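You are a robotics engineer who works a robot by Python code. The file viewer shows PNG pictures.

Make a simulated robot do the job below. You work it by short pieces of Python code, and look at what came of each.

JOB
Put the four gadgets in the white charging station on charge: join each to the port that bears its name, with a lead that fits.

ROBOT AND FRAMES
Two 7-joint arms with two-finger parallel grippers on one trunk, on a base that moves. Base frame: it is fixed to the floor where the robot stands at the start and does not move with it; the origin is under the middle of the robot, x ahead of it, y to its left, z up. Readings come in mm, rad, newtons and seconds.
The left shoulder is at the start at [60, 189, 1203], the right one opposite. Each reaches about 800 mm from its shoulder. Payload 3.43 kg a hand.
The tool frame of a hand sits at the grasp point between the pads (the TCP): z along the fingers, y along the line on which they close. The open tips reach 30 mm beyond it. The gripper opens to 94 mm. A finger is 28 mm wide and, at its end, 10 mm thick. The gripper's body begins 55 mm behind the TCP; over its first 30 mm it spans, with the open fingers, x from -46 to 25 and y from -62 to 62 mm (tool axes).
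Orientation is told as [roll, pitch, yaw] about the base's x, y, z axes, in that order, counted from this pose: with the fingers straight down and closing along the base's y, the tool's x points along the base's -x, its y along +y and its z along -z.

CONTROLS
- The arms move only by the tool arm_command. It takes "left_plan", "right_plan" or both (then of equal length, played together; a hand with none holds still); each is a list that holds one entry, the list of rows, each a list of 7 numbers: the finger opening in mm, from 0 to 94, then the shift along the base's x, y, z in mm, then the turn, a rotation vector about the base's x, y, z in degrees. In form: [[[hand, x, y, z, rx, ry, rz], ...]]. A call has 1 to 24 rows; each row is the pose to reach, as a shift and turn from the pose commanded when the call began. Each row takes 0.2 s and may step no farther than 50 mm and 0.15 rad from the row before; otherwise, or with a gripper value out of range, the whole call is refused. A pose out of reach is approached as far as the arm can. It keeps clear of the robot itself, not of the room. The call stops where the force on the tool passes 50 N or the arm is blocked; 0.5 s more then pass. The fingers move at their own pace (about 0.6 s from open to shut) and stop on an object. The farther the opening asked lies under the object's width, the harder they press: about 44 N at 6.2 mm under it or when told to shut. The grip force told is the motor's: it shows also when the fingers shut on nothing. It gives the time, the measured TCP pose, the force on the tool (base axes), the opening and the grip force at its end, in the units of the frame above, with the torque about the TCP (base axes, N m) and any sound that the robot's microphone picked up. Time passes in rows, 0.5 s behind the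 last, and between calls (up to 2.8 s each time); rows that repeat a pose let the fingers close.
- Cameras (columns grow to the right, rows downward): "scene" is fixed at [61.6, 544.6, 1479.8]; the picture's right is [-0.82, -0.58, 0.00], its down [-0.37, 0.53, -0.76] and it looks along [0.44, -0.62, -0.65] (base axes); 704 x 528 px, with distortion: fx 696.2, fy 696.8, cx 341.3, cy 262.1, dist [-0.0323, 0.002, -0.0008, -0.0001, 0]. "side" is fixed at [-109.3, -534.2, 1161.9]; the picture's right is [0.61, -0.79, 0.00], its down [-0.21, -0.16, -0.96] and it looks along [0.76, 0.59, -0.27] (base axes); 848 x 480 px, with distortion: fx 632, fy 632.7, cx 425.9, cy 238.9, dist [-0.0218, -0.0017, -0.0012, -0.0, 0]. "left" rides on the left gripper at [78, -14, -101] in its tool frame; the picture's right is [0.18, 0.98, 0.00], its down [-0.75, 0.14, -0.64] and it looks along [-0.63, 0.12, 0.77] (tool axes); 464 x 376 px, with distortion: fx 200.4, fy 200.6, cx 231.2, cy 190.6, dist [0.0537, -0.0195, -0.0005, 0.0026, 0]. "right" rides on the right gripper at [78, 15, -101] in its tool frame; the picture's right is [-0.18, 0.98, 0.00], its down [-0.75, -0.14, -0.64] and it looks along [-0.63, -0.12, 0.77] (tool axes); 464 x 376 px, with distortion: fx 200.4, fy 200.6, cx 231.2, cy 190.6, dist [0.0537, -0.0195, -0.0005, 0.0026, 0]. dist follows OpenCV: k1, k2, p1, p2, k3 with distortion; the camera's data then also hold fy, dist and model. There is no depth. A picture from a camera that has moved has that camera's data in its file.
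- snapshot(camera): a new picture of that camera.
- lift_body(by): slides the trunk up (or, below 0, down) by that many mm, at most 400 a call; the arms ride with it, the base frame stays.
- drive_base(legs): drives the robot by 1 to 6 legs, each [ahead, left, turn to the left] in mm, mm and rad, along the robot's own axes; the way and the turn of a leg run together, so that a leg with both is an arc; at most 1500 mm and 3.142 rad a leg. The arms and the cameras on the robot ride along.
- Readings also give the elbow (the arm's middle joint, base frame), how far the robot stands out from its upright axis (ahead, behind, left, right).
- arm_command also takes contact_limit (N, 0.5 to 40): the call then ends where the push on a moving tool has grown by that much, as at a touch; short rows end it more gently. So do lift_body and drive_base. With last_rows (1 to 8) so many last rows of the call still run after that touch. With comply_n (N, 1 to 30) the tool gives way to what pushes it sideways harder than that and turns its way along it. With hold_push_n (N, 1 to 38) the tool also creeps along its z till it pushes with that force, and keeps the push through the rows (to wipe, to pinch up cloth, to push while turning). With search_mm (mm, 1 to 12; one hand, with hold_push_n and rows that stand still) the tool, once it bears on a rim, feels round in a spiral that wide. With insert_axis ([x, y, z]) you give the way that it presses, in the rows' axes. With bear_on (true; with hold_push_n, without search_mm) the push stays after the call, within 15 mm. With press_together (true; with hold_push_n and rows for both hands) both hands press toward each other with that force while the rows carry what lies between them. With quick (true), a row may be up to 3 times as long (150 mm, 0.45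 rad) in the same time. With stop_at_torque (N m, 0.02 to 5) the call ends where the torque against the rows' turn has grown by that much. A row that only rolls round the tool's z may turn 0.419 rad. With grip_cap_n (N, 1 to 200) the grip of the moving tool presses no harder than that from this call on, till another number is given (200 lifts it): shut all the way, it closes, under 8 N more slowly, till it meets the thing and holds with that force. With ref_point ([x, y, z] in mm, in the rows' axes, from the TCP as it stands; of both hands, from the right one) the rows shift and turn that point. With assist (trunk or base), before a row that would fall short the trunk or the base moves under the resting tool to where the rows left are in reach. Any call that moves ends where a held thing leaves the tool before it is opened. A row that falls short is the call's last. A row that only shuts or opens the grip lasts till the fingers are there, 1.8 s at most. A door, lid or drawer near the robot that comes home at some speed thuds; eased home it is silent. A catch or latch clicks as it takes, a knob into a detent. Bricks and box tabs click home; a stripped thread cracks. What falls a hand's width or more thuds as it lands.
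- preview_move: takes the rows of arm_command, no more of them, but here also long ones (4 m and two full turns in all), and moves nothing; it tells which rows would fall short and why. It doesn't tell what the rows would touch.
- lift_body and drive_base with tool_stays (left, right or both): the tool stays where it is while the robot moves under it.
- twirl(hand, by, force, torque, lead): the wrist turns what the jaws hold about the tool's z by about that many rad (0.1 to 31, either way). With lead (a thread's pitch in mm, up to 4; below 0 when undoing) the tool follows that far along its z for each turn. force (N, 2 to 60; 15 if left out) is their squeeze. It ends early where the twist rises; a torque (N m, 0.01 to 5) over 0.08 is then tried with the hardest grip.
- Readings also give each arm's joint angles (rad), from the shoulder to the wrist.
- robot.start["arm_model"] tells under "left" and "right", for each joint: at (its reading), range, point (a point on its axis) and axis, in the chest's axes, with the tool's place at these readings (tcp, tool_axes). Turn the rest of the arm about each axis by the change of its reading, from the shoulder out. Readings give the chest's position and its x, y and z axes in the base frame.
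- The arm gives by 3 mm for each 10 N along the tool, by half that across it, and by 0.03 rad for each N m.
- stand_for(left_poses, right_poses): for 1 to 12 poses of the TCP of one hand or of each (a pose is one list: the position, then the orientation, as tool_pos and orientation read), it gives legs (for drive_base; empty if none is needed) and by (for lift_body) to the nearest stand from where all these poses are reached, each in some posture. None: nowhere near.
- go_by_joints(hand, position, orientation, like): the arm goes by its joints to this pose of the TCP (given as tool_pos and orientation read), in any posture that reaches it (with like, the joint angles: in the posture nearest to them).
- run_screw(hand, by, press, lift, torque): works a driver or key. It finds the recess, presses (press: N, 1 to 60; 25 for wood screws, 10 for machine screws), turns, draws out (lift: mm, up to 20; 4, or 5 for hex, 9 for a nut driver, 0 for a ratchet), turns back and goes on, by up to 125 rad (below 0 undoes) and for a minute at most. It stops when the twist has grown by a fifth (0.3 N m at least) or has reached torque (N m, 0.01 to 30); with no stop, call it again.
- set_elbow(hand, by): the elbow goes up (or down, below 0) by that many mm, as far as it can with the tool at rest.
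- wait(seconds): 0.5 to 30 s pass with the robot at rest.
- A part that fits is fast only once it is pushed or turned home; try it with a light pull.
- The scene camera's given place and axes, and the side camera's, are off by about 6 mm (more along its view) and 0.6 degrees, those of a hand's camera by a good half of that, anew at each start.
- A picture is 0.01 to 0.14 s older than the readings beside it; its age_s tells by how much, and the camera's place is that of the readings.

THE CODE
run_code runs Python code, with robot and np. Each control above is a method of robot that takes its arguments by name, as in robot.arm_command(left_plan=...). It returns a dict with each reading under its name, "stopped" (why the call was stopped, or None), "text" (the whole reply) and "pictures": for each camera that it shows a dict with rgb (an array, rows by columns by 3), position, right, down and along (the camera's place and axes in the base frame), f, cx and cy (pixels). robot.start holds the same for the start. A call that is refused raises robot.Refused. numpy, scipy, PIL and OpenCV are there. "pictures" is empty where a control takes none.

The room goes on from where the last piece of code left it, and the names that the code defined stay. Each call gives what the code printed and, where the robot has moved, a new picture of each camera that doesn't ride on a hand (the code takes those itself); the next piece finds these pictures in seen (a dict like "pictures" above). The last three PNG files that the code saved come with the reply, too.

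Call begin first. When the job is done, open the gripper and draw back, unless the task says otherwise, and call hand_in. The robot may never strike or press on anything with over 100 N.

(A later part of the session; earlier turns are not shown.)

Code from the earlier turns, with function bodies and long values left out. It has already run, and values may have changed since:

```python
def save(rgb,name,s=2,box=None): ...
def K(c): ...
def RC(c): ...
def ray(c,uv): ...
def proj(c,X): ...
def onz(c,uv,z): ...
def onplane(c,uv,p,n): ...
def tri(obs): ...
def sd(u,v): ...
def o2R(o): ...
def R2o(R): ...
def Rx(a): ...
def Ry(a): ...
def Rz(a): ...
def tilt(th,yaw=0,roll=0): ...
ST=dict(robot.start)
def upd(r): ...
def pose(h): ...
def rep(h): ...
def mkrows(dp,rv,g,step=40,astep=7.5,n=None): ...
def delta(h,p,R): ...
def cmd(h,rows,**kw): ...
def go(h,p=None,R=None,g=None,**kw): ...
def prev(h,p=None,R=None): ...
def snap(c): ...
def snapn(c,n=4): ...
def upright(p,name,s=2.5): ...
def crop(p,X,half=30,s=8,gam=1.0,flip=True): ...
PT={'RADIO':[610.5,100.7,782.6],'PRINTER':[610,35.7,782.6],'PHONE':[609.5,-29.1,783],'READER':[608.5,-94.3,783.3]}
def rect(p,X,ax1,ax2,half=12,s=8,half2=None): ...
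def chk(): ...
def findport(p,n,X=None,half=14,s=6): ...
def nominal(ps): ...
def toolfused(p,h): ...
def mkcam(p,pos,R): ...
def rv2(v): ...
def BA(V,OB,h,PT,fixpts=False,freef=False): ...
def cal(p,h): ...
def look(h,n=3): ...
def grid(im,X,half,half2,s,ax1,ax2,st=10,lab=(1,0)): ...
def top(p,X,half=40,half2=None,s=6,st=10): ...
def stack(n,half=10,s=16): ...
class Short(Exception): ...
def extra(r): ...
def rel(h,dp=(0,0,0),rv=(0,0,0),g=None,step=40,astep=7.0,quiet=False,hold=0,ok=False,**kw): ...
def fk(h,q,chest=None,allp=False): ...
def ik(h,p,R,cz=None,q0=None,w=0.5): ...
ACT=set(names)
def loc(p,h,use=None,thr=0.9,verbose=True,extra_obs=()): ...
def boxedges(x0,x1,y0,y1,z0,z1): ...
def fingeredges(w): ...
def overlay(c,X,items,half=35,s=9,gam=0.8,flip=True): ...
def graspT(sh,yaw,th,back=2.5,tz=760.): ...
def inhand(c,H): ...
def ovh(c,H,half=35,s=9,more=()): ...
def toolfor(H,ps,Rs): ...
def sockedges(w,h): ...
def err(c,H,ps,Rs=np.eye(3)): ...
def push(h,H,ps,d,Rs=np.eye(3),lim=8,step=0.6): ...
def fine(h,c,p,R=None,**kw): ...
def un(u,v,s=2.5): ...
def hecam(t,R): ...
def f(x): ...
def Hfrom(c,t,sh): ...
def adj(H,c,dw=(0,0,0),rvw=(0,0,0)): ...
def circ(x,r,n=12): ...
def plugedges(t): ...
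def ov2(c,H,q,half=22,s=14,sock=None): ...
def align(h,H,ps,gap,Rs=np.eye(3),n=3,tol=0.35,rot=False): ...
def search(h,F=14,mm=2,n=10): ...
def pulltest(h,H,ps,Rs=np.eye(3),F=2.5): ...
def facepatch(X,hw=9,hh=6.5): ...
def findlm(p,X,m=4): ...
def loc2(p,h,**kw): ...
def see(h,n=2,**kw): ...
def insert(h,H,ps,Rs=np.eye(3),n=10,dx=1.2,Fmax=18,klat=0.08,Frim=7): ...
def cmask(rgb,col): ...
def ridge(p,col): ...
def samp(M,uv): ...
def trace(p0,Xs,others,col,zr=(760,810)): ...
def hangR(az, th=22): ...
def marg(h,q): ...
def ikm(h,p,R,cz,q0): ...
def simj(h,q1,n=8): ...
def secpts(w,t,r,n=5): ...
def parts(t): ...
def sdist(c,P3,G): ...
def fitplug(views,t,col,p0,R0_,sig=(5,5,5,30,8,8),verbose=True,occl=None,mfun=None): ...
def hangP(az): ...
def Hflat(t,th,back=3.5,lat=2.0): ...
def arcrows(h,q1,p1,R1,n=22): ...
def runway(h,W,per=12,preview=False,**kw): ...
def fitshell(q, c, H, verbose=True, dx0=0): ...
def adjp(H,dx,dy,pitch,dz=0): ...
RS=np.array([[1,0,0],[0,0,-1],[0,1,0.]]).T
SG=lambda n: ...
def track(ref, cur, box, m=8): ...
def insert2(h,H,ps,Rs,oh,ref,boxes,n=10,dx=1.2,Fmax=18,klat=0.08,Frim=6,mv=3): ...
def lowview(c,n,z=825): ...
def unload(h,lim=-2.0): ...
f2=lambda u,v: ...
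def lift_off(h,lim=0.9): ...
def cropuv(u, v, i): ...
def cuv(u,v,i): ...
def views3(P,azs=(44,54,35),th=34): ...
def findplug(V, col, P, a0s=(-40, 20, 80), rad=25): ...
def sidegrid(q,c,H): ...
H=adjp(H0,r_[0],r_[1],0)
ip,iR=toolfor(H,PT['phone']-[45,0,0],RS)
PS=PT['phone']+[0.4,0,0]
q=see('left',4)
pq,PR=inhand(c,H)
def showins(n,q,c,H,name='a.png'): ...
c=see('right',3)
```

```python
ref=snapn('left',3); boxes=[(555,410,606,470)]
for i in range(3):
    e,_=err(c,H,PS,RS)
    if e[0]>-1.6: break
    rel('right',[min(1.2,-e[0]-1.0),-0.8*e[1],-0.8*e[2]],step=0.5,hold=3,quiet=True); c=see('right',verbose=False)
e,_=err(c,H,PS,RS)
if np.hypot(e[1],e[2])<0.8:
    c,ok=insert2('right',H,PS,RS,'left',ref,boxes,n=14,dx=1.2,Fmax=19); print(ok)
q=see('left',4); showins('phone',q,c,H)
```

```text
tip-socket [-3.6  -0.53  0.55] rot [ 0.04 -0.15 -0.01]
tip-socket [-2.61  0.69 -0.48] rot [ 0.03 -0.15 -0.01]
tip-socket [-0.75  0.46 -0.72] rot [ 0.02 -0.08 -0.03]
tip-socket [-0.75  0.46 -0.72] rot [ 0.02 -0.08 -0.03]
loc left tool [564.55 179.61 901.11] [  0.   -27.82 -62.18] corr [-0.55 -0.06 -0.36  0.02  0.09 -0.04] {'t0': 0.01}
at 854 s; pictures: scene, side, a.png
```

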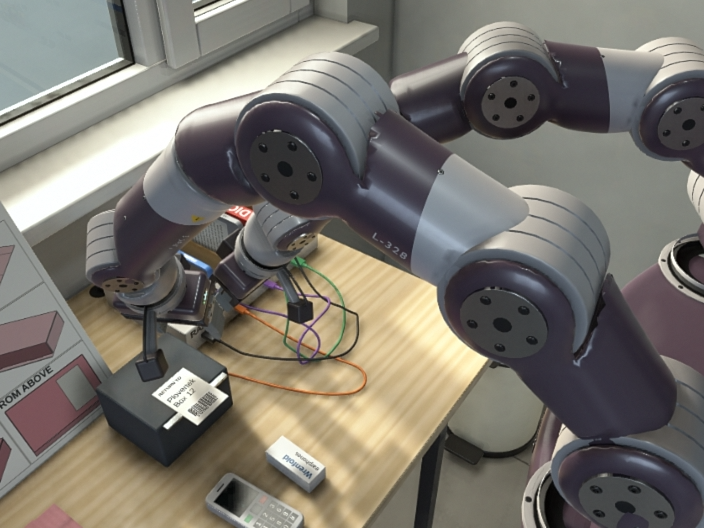

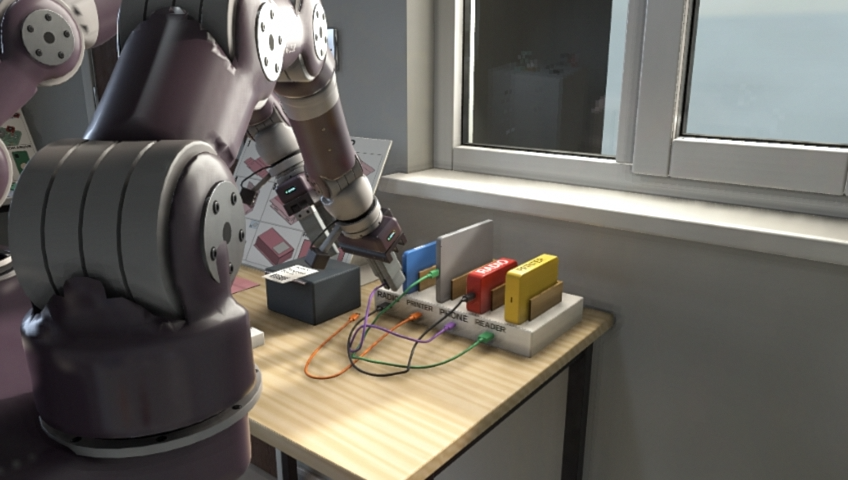

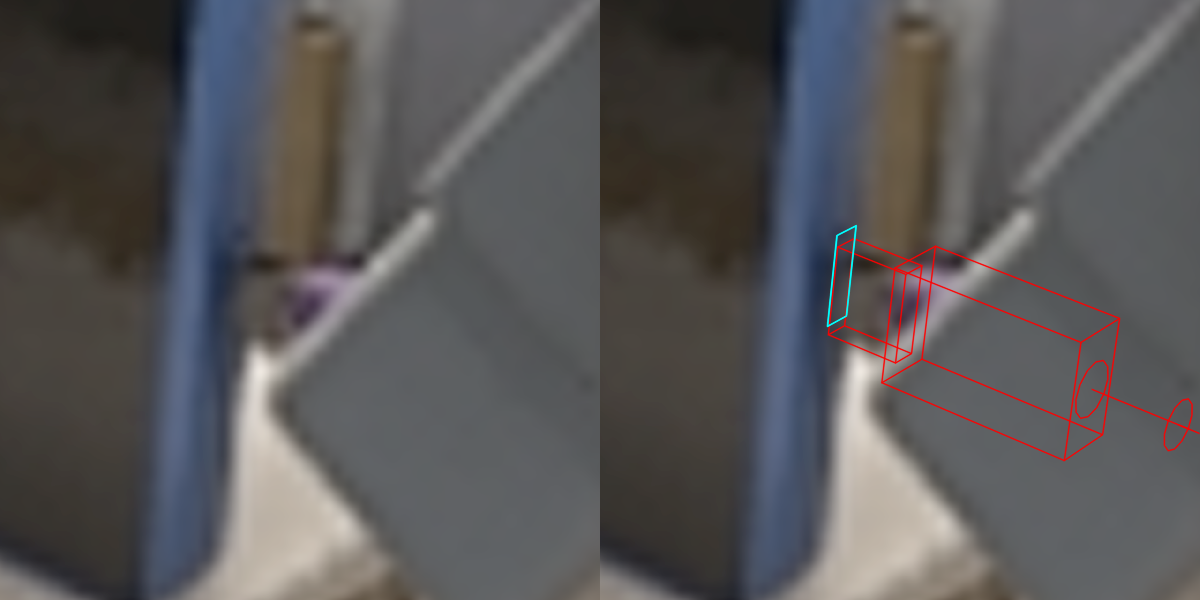

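```python
rel('right',[0.3,-0.3,0.45],step=0.5,hold=3); c=see('right',verbose=False); err(c,H,PS,RS)
c,ok=insert2('right',H,PS,RS,'left',ref,boxes,n=14,dx=1.2,Fmax=19); print(ok)
q=see('left',4); showins('phone',q,c,H)
```

```text
right p [588.1  75.3 854.1] o [ -0.11 -32.09  -0.11] F [-0.8, 0.2, -0.6] M [-0.01, 0.06, 0.0] w 4.6 g 34.5 stop None t 855.4
tip-socket [-0.28  0.13  0.74] rot [ 0.05 -0.02 -0.  ]
F [-1.7 -0.8 -0.5] trk [(-0.25, -0.5, 0.99)] tip-socket [-0.26  0.19  0.78] rot [ 0.05 -0.03  0.01]
F [-2.1  0.4 -1.3] trk [(-0.25, -0.5, 0.99)] tip-socket [-0.09 -0.33  0.65] rot [ 0.06 -0.02  0.02]
F [-5.6 -0.4  0.6] trk [(-0.75, -0.0, 0.99)] tip-socket [0.75 0.17 0.37] rot [ 0.01  0.06 -0.03]
F [-7.7  0.1  1.2] trk [(-0.75, -0.0, 0.99)] tip-socket [1.43 0.05 0.53] rot [0.01 0.14 0.02]
F [-9.6  0.5  1.2] trk [(-0.5, 0.25, 0.99)] tip-socket [ 1.66 -0.81  0.52] rot [-0.01  0.16  0.02]
F [-10.1   0.1   0.7] trk [(-0.5, 0.25, 0.99)] tip-socket [ 2.51 -0.8   0.55] rot [-0.07  0.26 -0.03]
F [-14.4  -0.6   1.6] trk [(-1.0, 0.25, 0.99)] tip-socket [ 3.37 -0.29  0.58] rot [ 0.13  0.56 -0.02]
  >> ['heard: snap']
F [-12.4  -0.6   0.9] trk [(-0.75, 0.5, 0.98)] tip-socket [6.16 0.08 0.45] rot [ 0.06  0.49 -0.05]
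True
loc left tool [564.11 179.48 901.59] [  0.01 -27.97 -62.16] corr [-0.33 -0.55  0.23 -0.08  0.02 -0.05] {'t0': 0.01}
at 866 s; pictures: scene, side, a.png
```

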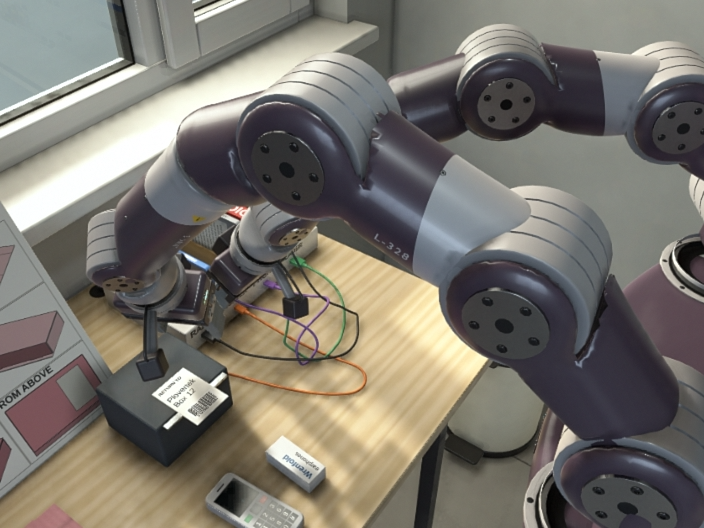

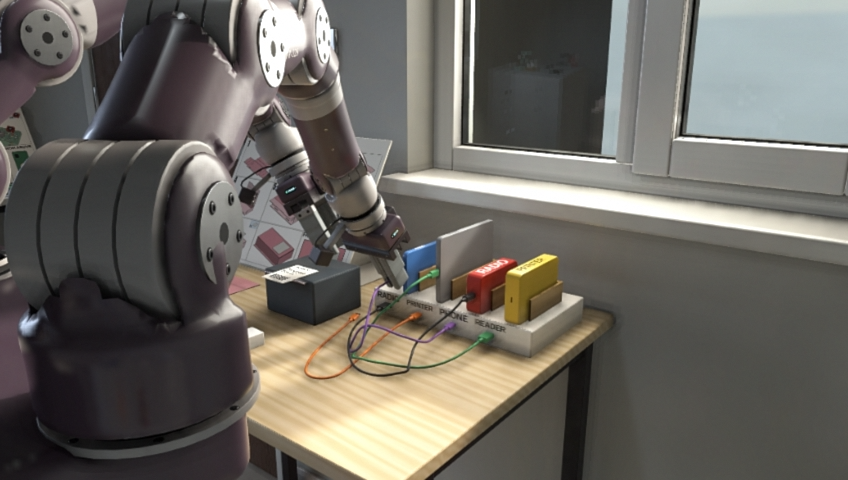

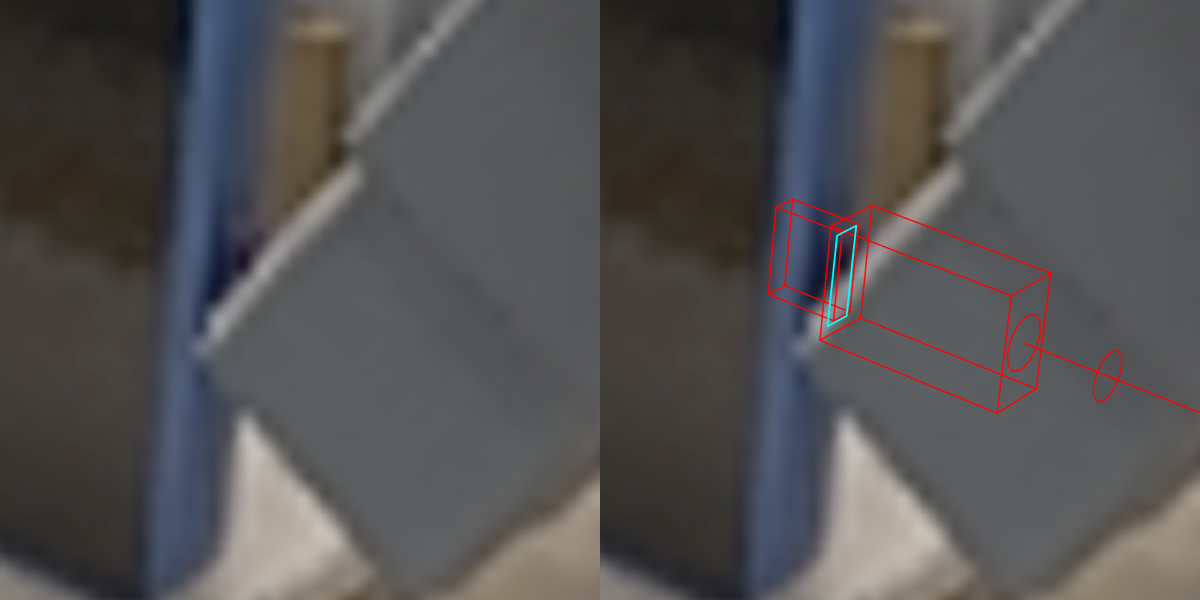

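```python
c,ok=insert2('right',H,PS,RS,'left',ref,boxes,n=6,dx=1.2,Fmax=19)
unload('right')
c=see('right',verbose=False); err(c,H,PS,RS)
```

```text
F [-11.1   0.1   0.2] trk [(-1.0, 0.25, 0.98)] tip-socket [6.08 0.07 0.49] rot [ 0.08  0.41 -0.02]
F [-11.1  -0.2   0.4] trk [(-1.0, 0.25, 0.98)] tip-socket [6.74 0.13 0.63] rot [0.14 0.47 0.05]
F [-17.1  -0.5   1.2] trk [(-1.25, 0.5, 0.98)] tip-socket [7.21 0.39 0.57] rot [ 0.11  0.63 -0.03]
F [-18.7  -0.7   2.1] trk [(-1.25, 0.75, 0.98)] tip-socket [7.23 0.22 0.57] rot [ 0.09  0.52 -0.05]
F [-20.4   0.8   1.6] trk [(-1.5, 0.75, 0.98)] tip-socket [7.23 0.13 0.58] rot [0.06 0.77 0.06]
right p [595.5  77.1 853.9] o [  0.11 -31.91  -0.23] F [-0.8, 0.2, -0.4] M [-0.02, 0.07, 0.01] w 4.6 g 34.5 stop None t 876.8
tip-socket [7.37 0.66 0.51] rot [ 0.12  0.1  -0.09]
at 877 s; pictures: scene, side
```

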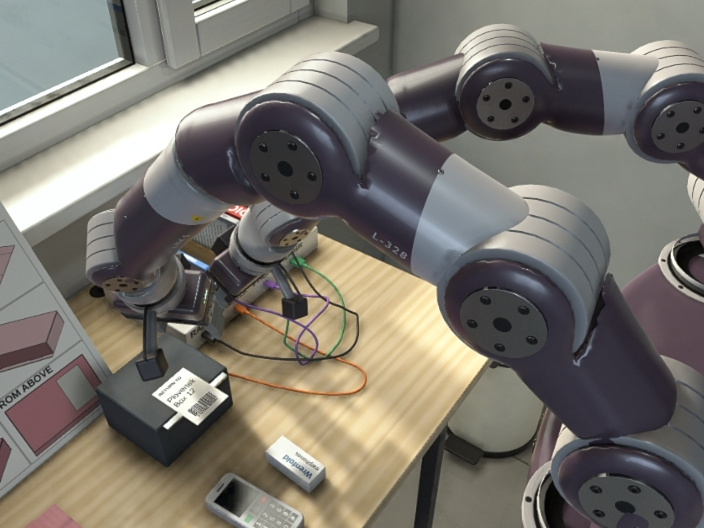

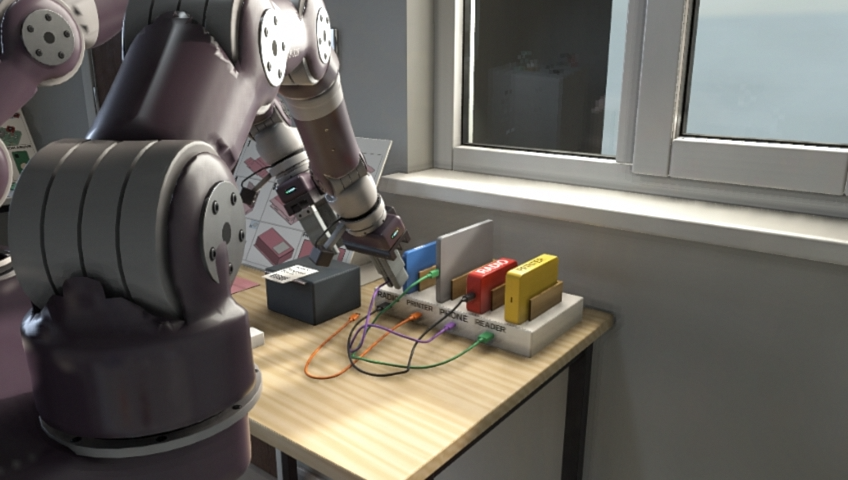

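```python
rel('right',g=24,hold=3)
rel('right',[-10,0,32],step=8,contact_limit=3)
q=see('left',4); a=overlay(q,PT['phone']-[8,0,0],[],25,12)
rel('right',[-25,-10,40],step=20)
go('right',[480,-60,950],tilt(25,10),g=60)
go('right',[420,-180,930],tilt(25,40),g=60)
go('left',[520,150,920],tilt(15,-30),g=60)
go('left',[500,115,870],tilt(0,15),g=60)
q=see('left',3)
save(a,'a.png',1); upright(q,'b.png',2.5); save(top(q,np.array([500,100,763.]),100,120,4.5,20),'c.png',1)
```

```text
right p [597.3  75.7 854.5] o [  0.11 -31.91  -0.23] F [-0.1, 0.4, 0.3] M [-0.02, 0.01, 0.01] w 23.4 g 0.1 stop None t 878.0
right p [586.5  75.  886.2] o [  0.11 -31.91  -0.23] F [-0.3, -0.2, -0.3] M [-0.04, -0.01, 0.0] w 23.4 g 0.1 stop None t 879.9
loc left tool [564.45 179.08 901.08] [  0.17 -27.92 -62.17] corr [ 0.43  0.21  0.13  0.02 -0.06  0.04] {'t0': 0.01}
right p [560.6  66.  927.1] o [  0.17 -31.91   0.  ] F [-0.5, -0.8, 0.2] M [0.01, 0.01, 0.0] w 23.4 g 0.0 stop None t 880.9
right p [478.7 -59.5 948.8] o [  0.   -25.38   9.85] F [0.5, -0.8, 0.7] M [-0.02, 0.0, 0.02] w 59.8 g 0.2 stop None t 882.2
right p [ 422.9 -182.7  929. ] o [  0.   -24.69  39.99] F [0.2, 0.4, -0.6] M [-0.02, 0.01, 0.03] w 59.8 g 0.0 stop None t 883.7
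left p [521.6 148.8 918.2] o [  0.17 -14.95 -29.85] F [-0.3, 0.2, -0.4] M [-0.03, 0.0, 0.02] w 60.3 g 0.2 stop None t 885.1
left p [499.7 113.5 872.1] o [ 0.    0.06 14.9 ] F [-0.5, -0.7, -0.2] M [-0.01, -0.03, 0.02] w 60.3 g 0.0 stop None t 886.9
loc left tool [499.96 112.4  871.81] [ 0.03  0.04 14.73] corr [ 0.26 -0.54 -0.41  0.05  0.03 -0.14] {'t0': 0.06, 't1': 0.04, 't5': 0.03, 't8': 0.01}
at 887 s; pictures: scene, side, a.png, b.png, c.png
```

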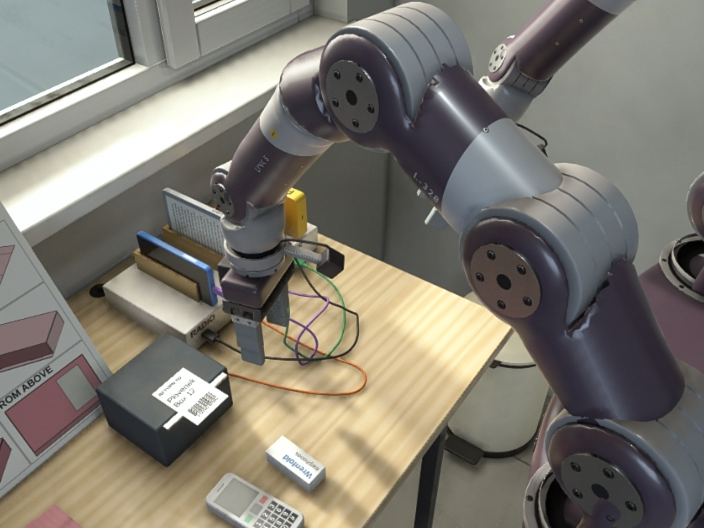

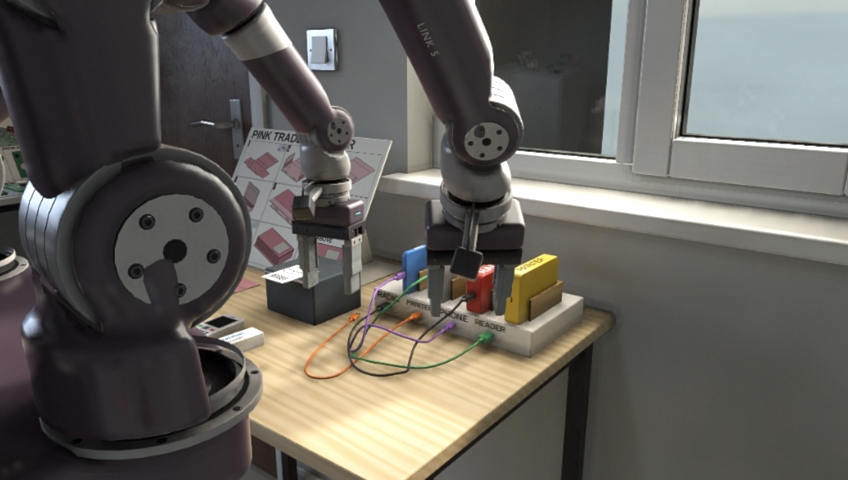

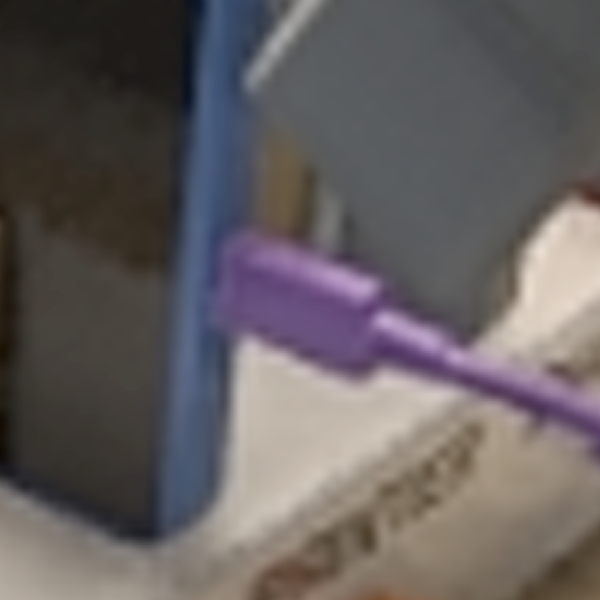

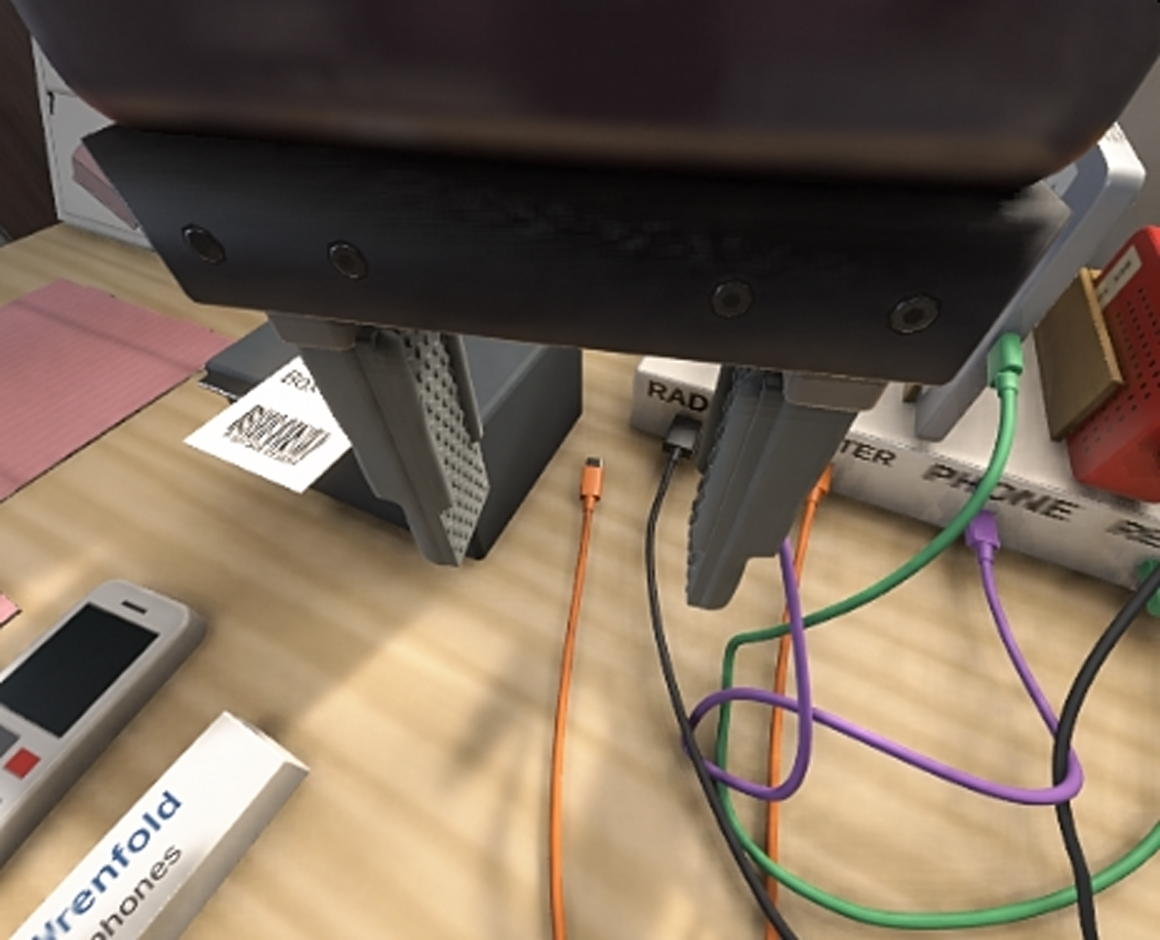

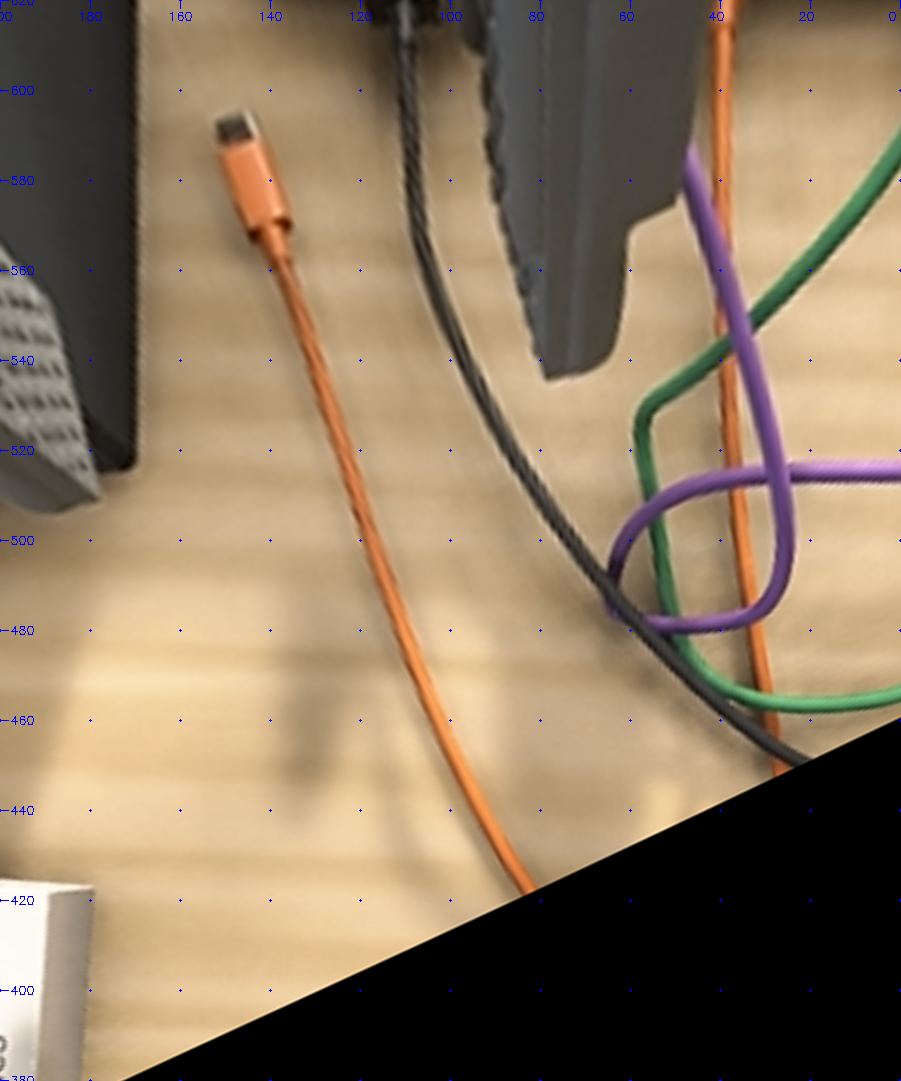

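```python
go('left',[462,104,815],tilt(0,22),g=20,step=20)
go('left',[462,104,798],step=5,contact_limit=2.5)
q=see('left',2); upright(q,'a.png',2)
rel('left',[0,0,-10],step=1,contact_limit=2,ok=True)
lift_off('left')
rel('left',g=0,hold=4)
q=see('left',2); upright(q,'b.png',2)
```

```text
left p [462.1 106.  816.3] o [-0.29  0.11 22.  ] F [0.2, 0.2, -0.3] M [-0.03, 0.0, 0.0] w 19.9 g 0.0 stop None t 888.1
left p [460.1 102.1 796.3] o [-0.29  0.11 21.89] F [0.6, -0.6, 0.0] M [-0.01, 0.0, -0.03] w 19.9 g 0.0 stop None t 889.4
loc left tool [460.13 103.22 795.86] [-0.24  0.14 21.9 ] corr [0. 0. 0. 0. 0. 0.] {}
left p [459.8 101.9 791. ] o [-0.29  0.11 21.89] F [0.4, 0.0, -0.7] M [0.02, 0.03, -0.01] w 19.9 g 0.0 stop stopped in row 9 (left hand): the force on the tool changed by as much as was asked; the commanded pose now lies on the row's line, as far along as the tool got t 891.7
  >> ["stopped in row 9 (left hand): the force on the tool changed by as much as was asked; the commanded pose now lies on the row's line, as far along as the tool got"]
left p [461.4 102.3 790. ] o [-0.29  0.11 21.89] F [0.3, -0.5, -0.9] M [0.02, 0.0, -0.01] w 19.9 g 0.1 stop None t 892.5
left p [460.4 104.1 791. ] o [-0.29  0.17 21.89] F [0.8, 0.1, 0.4] M [-0.01, 0.0, 0.01] w 2.4 g 44.1 stop None t 893.9
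loc left tool [460.66 103.81 790.88] [-0.28  0.18 21.88] corr [0. 0. 0. 0. 0. 0.] {}
at 894 s; pictures: scene, side, a.png, b.png
```

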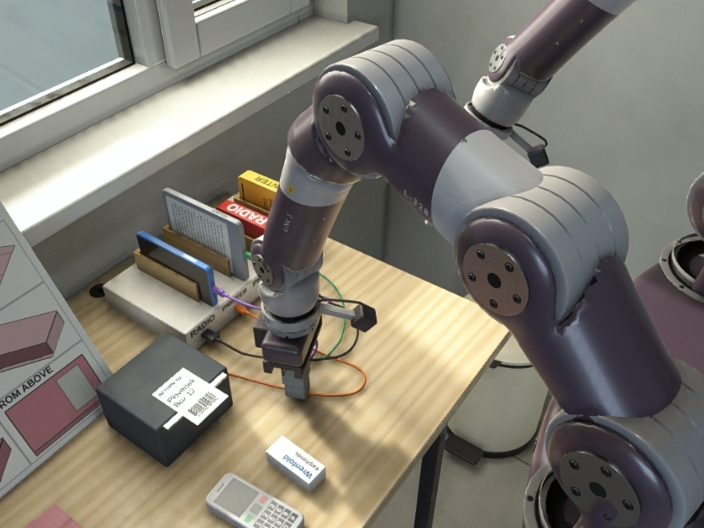

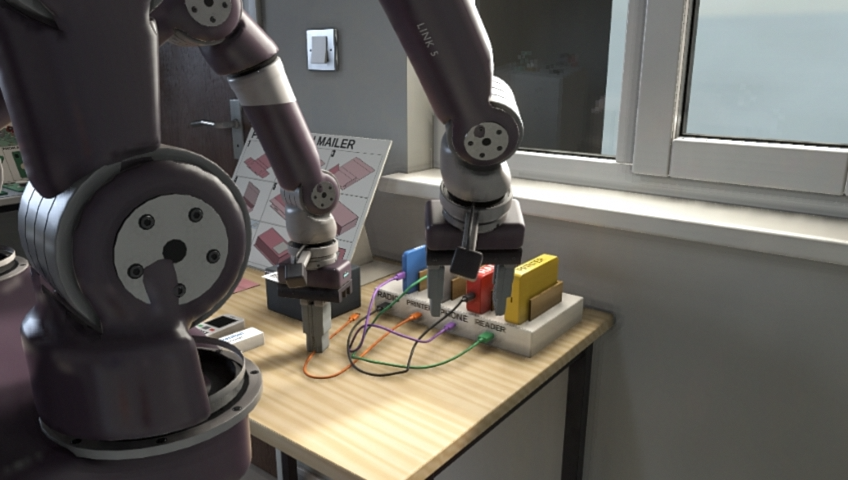

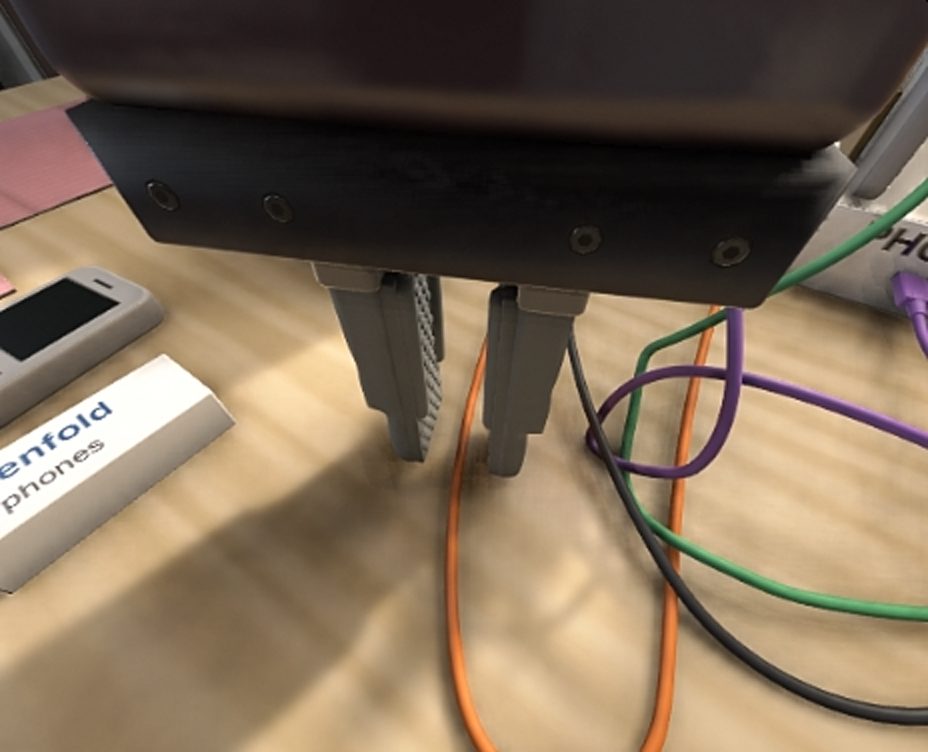

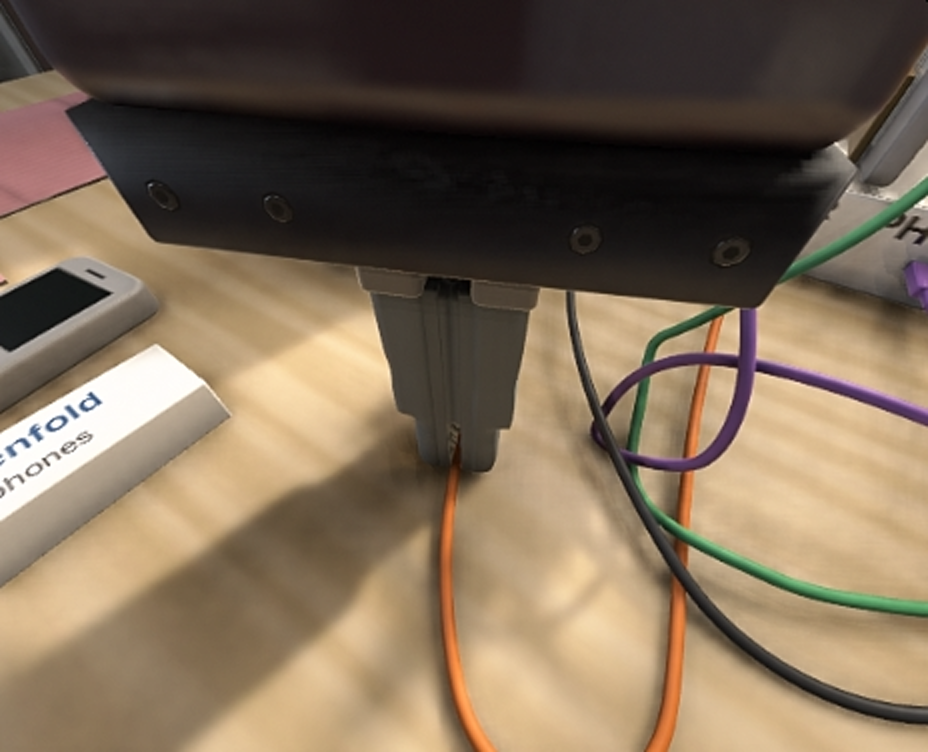

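```python
go('right',[420,-110,900],tilt(35,60),g=94)
go('left',[405,103,815],tilt(0,12),step=10,contact_limit=2.5)
go('left',[390,122,850],tilt(0,-5),step=10,contact_limit=2.5)
go('left',[395,128,890],tilt(0,-15),step=10,contact_limit=2.5)
c=look('right',2); upright(c,'a.png',2)
go('left',[412,122,930],tilt(0,-22),step=10,contact_limit=2.5)
c=look('right',2); upright(c,'b.png',2)
s=snapn('scene',3); save(s['rgb'],'c.png',4,(180,200,460,420))
```

```text
right p [ 418.5 -111.   901.1] o [  0.11 -34.66  59.99] F [-0.3, 0.0, -0.4] M [0.0, -0.04, 0.05] w 93.7 g 0.1 stop None t 895.1
left p [405.7 102.6 814.4] o [ 0.29 -0.06 12.32] F [0.0, -0.9, -0.4] M [-0.03, -0.01, -0.02] w 2.8 g 43.9 stop None t 897.9
left p [390.9 120.7 850.5] o [-0.06 -0.06 -5.27] F [0.8, -0.2, 0.4] M [0.0, -0.04, 0.01] w 2.8 g 44.2 stop None t 900.2
left p [395.5 129.  889.9] o [ -0.11  -0.06 -14.95] F [0.2, -0.5, 1.0] M [0.01, -0.03, 0.01] w 2.8 g 44.0 stop None t 902.3
left p [411.3 120.5 928.6] o [  0.06  -0.06 -21.94] F [1.4, -1.2, -1.9] M [-0.06, -0.05, 0.02] w 2.8 g 43.8 stop None t 904.8
at 905 s; pictures: scene, side, a.png, b.png, c.png
```

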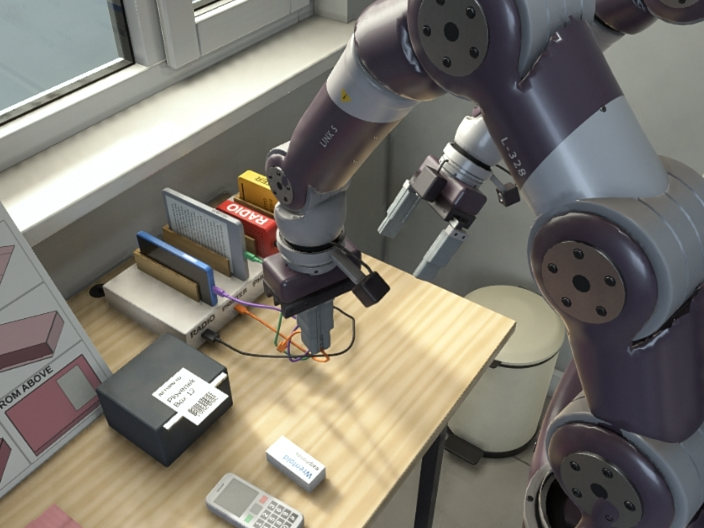

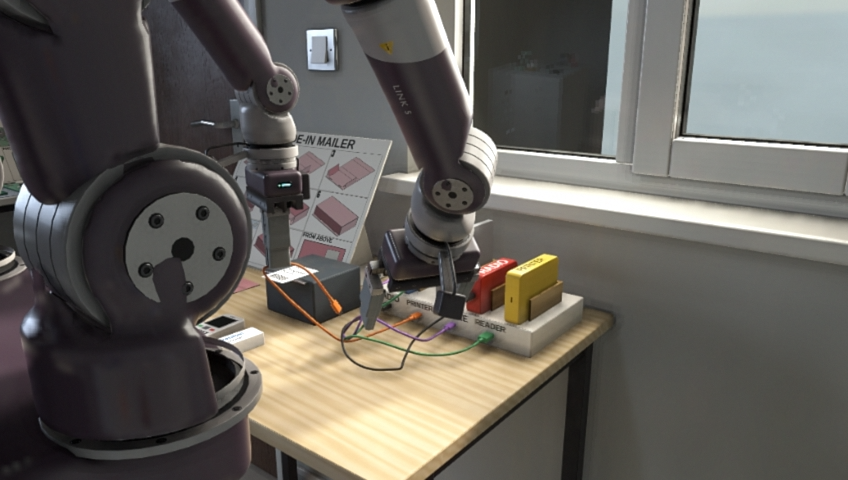

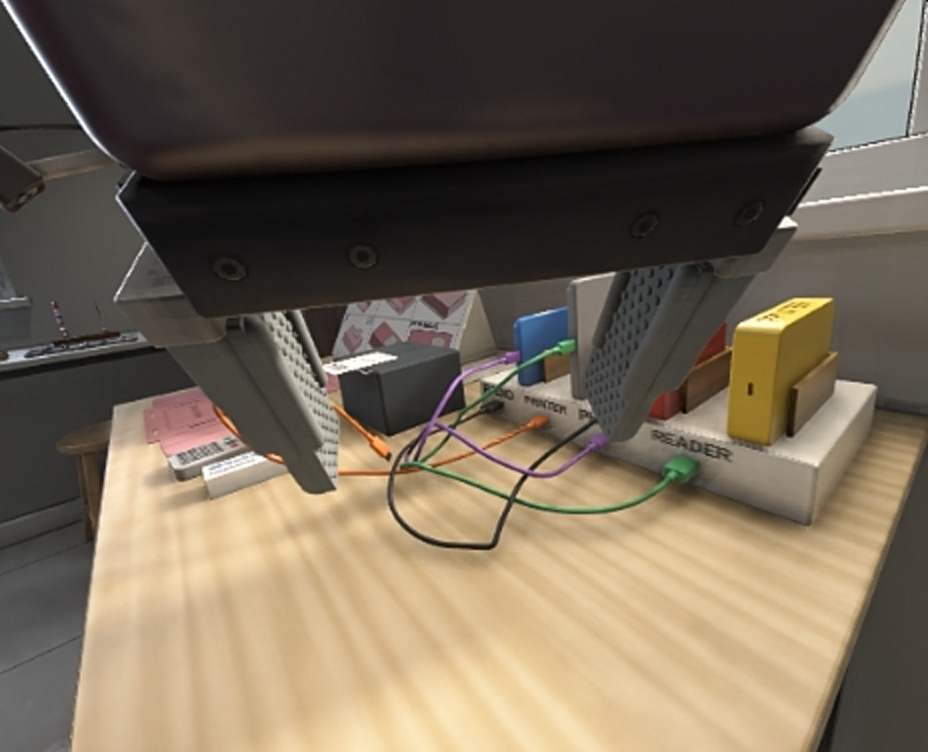

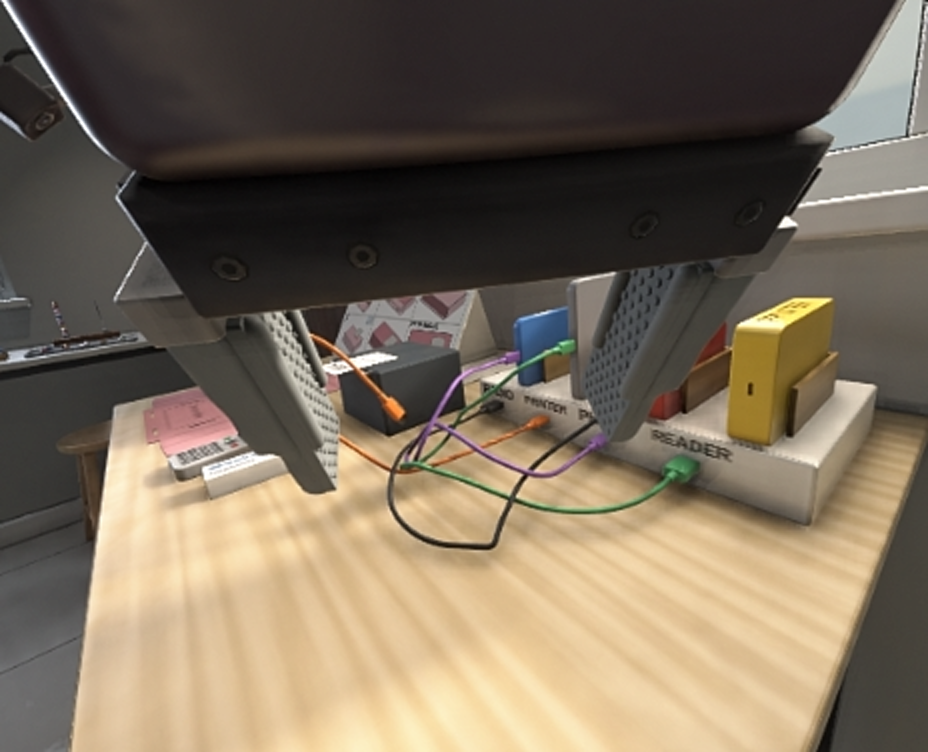

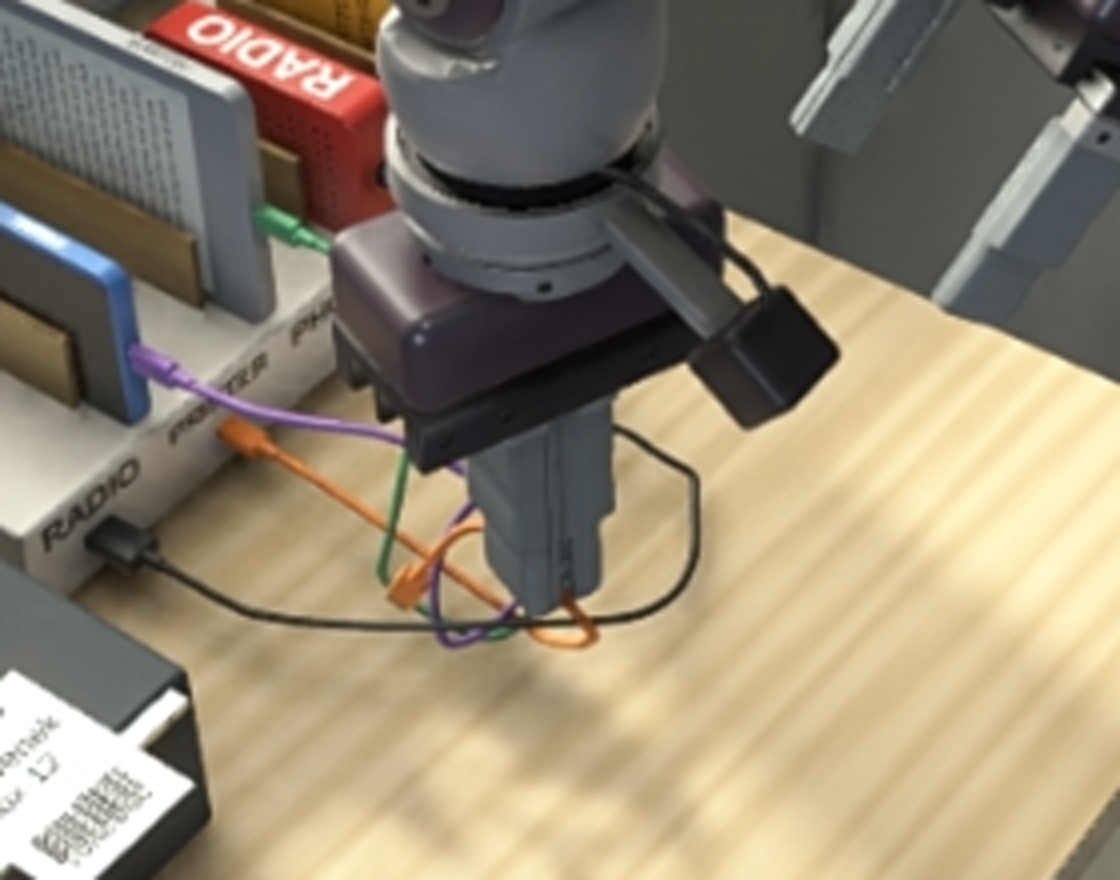

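```python
r=robot.wait(seconds=1); upd(r); print(ST['left_wrist_force'],ST.get('left_mean force'))
c0=look('right',3)
rel('left',[10,-12,-12],step=5)
r=robot.wait(seconds=1); upd(r); print(ST['left_wrist_force'],ST.get('left_mean force'))
go('right',[440,-70,870],tilt(38,62),g=94)
c=look('right',3); upright(c,'a.png',2.5)
d=snapn('side',3); save(d['rgb'],'b.png',6,(250,230,450,390))
q=look('left',3); upright(q,'c.png',2.5)
```

```text
[1.8, -1.0, -1.4] [0.8, -0.61, -0.83]
left p [420.3 109.6 917.7] o [  0.06   0.06 -21.94] F [0.5, -0.8, -0.3] M [-0.01, 0.04, 0.0] w 2.6 g 43.9 stop None t 907.7
[0.0, -0.2, -0.8] [0.06, 0.03, -0.22]
right p [441.8 -69.1 868.7] o [  0.06 -38.1   61.76] F [-0.3, -0.2, 0.7] M [0.0, -0.02, -0.04] w 93.7 g 0.0 stop None t 909.7
at 910 s; pictures: scene, side, a.png, b.png, c.png
```

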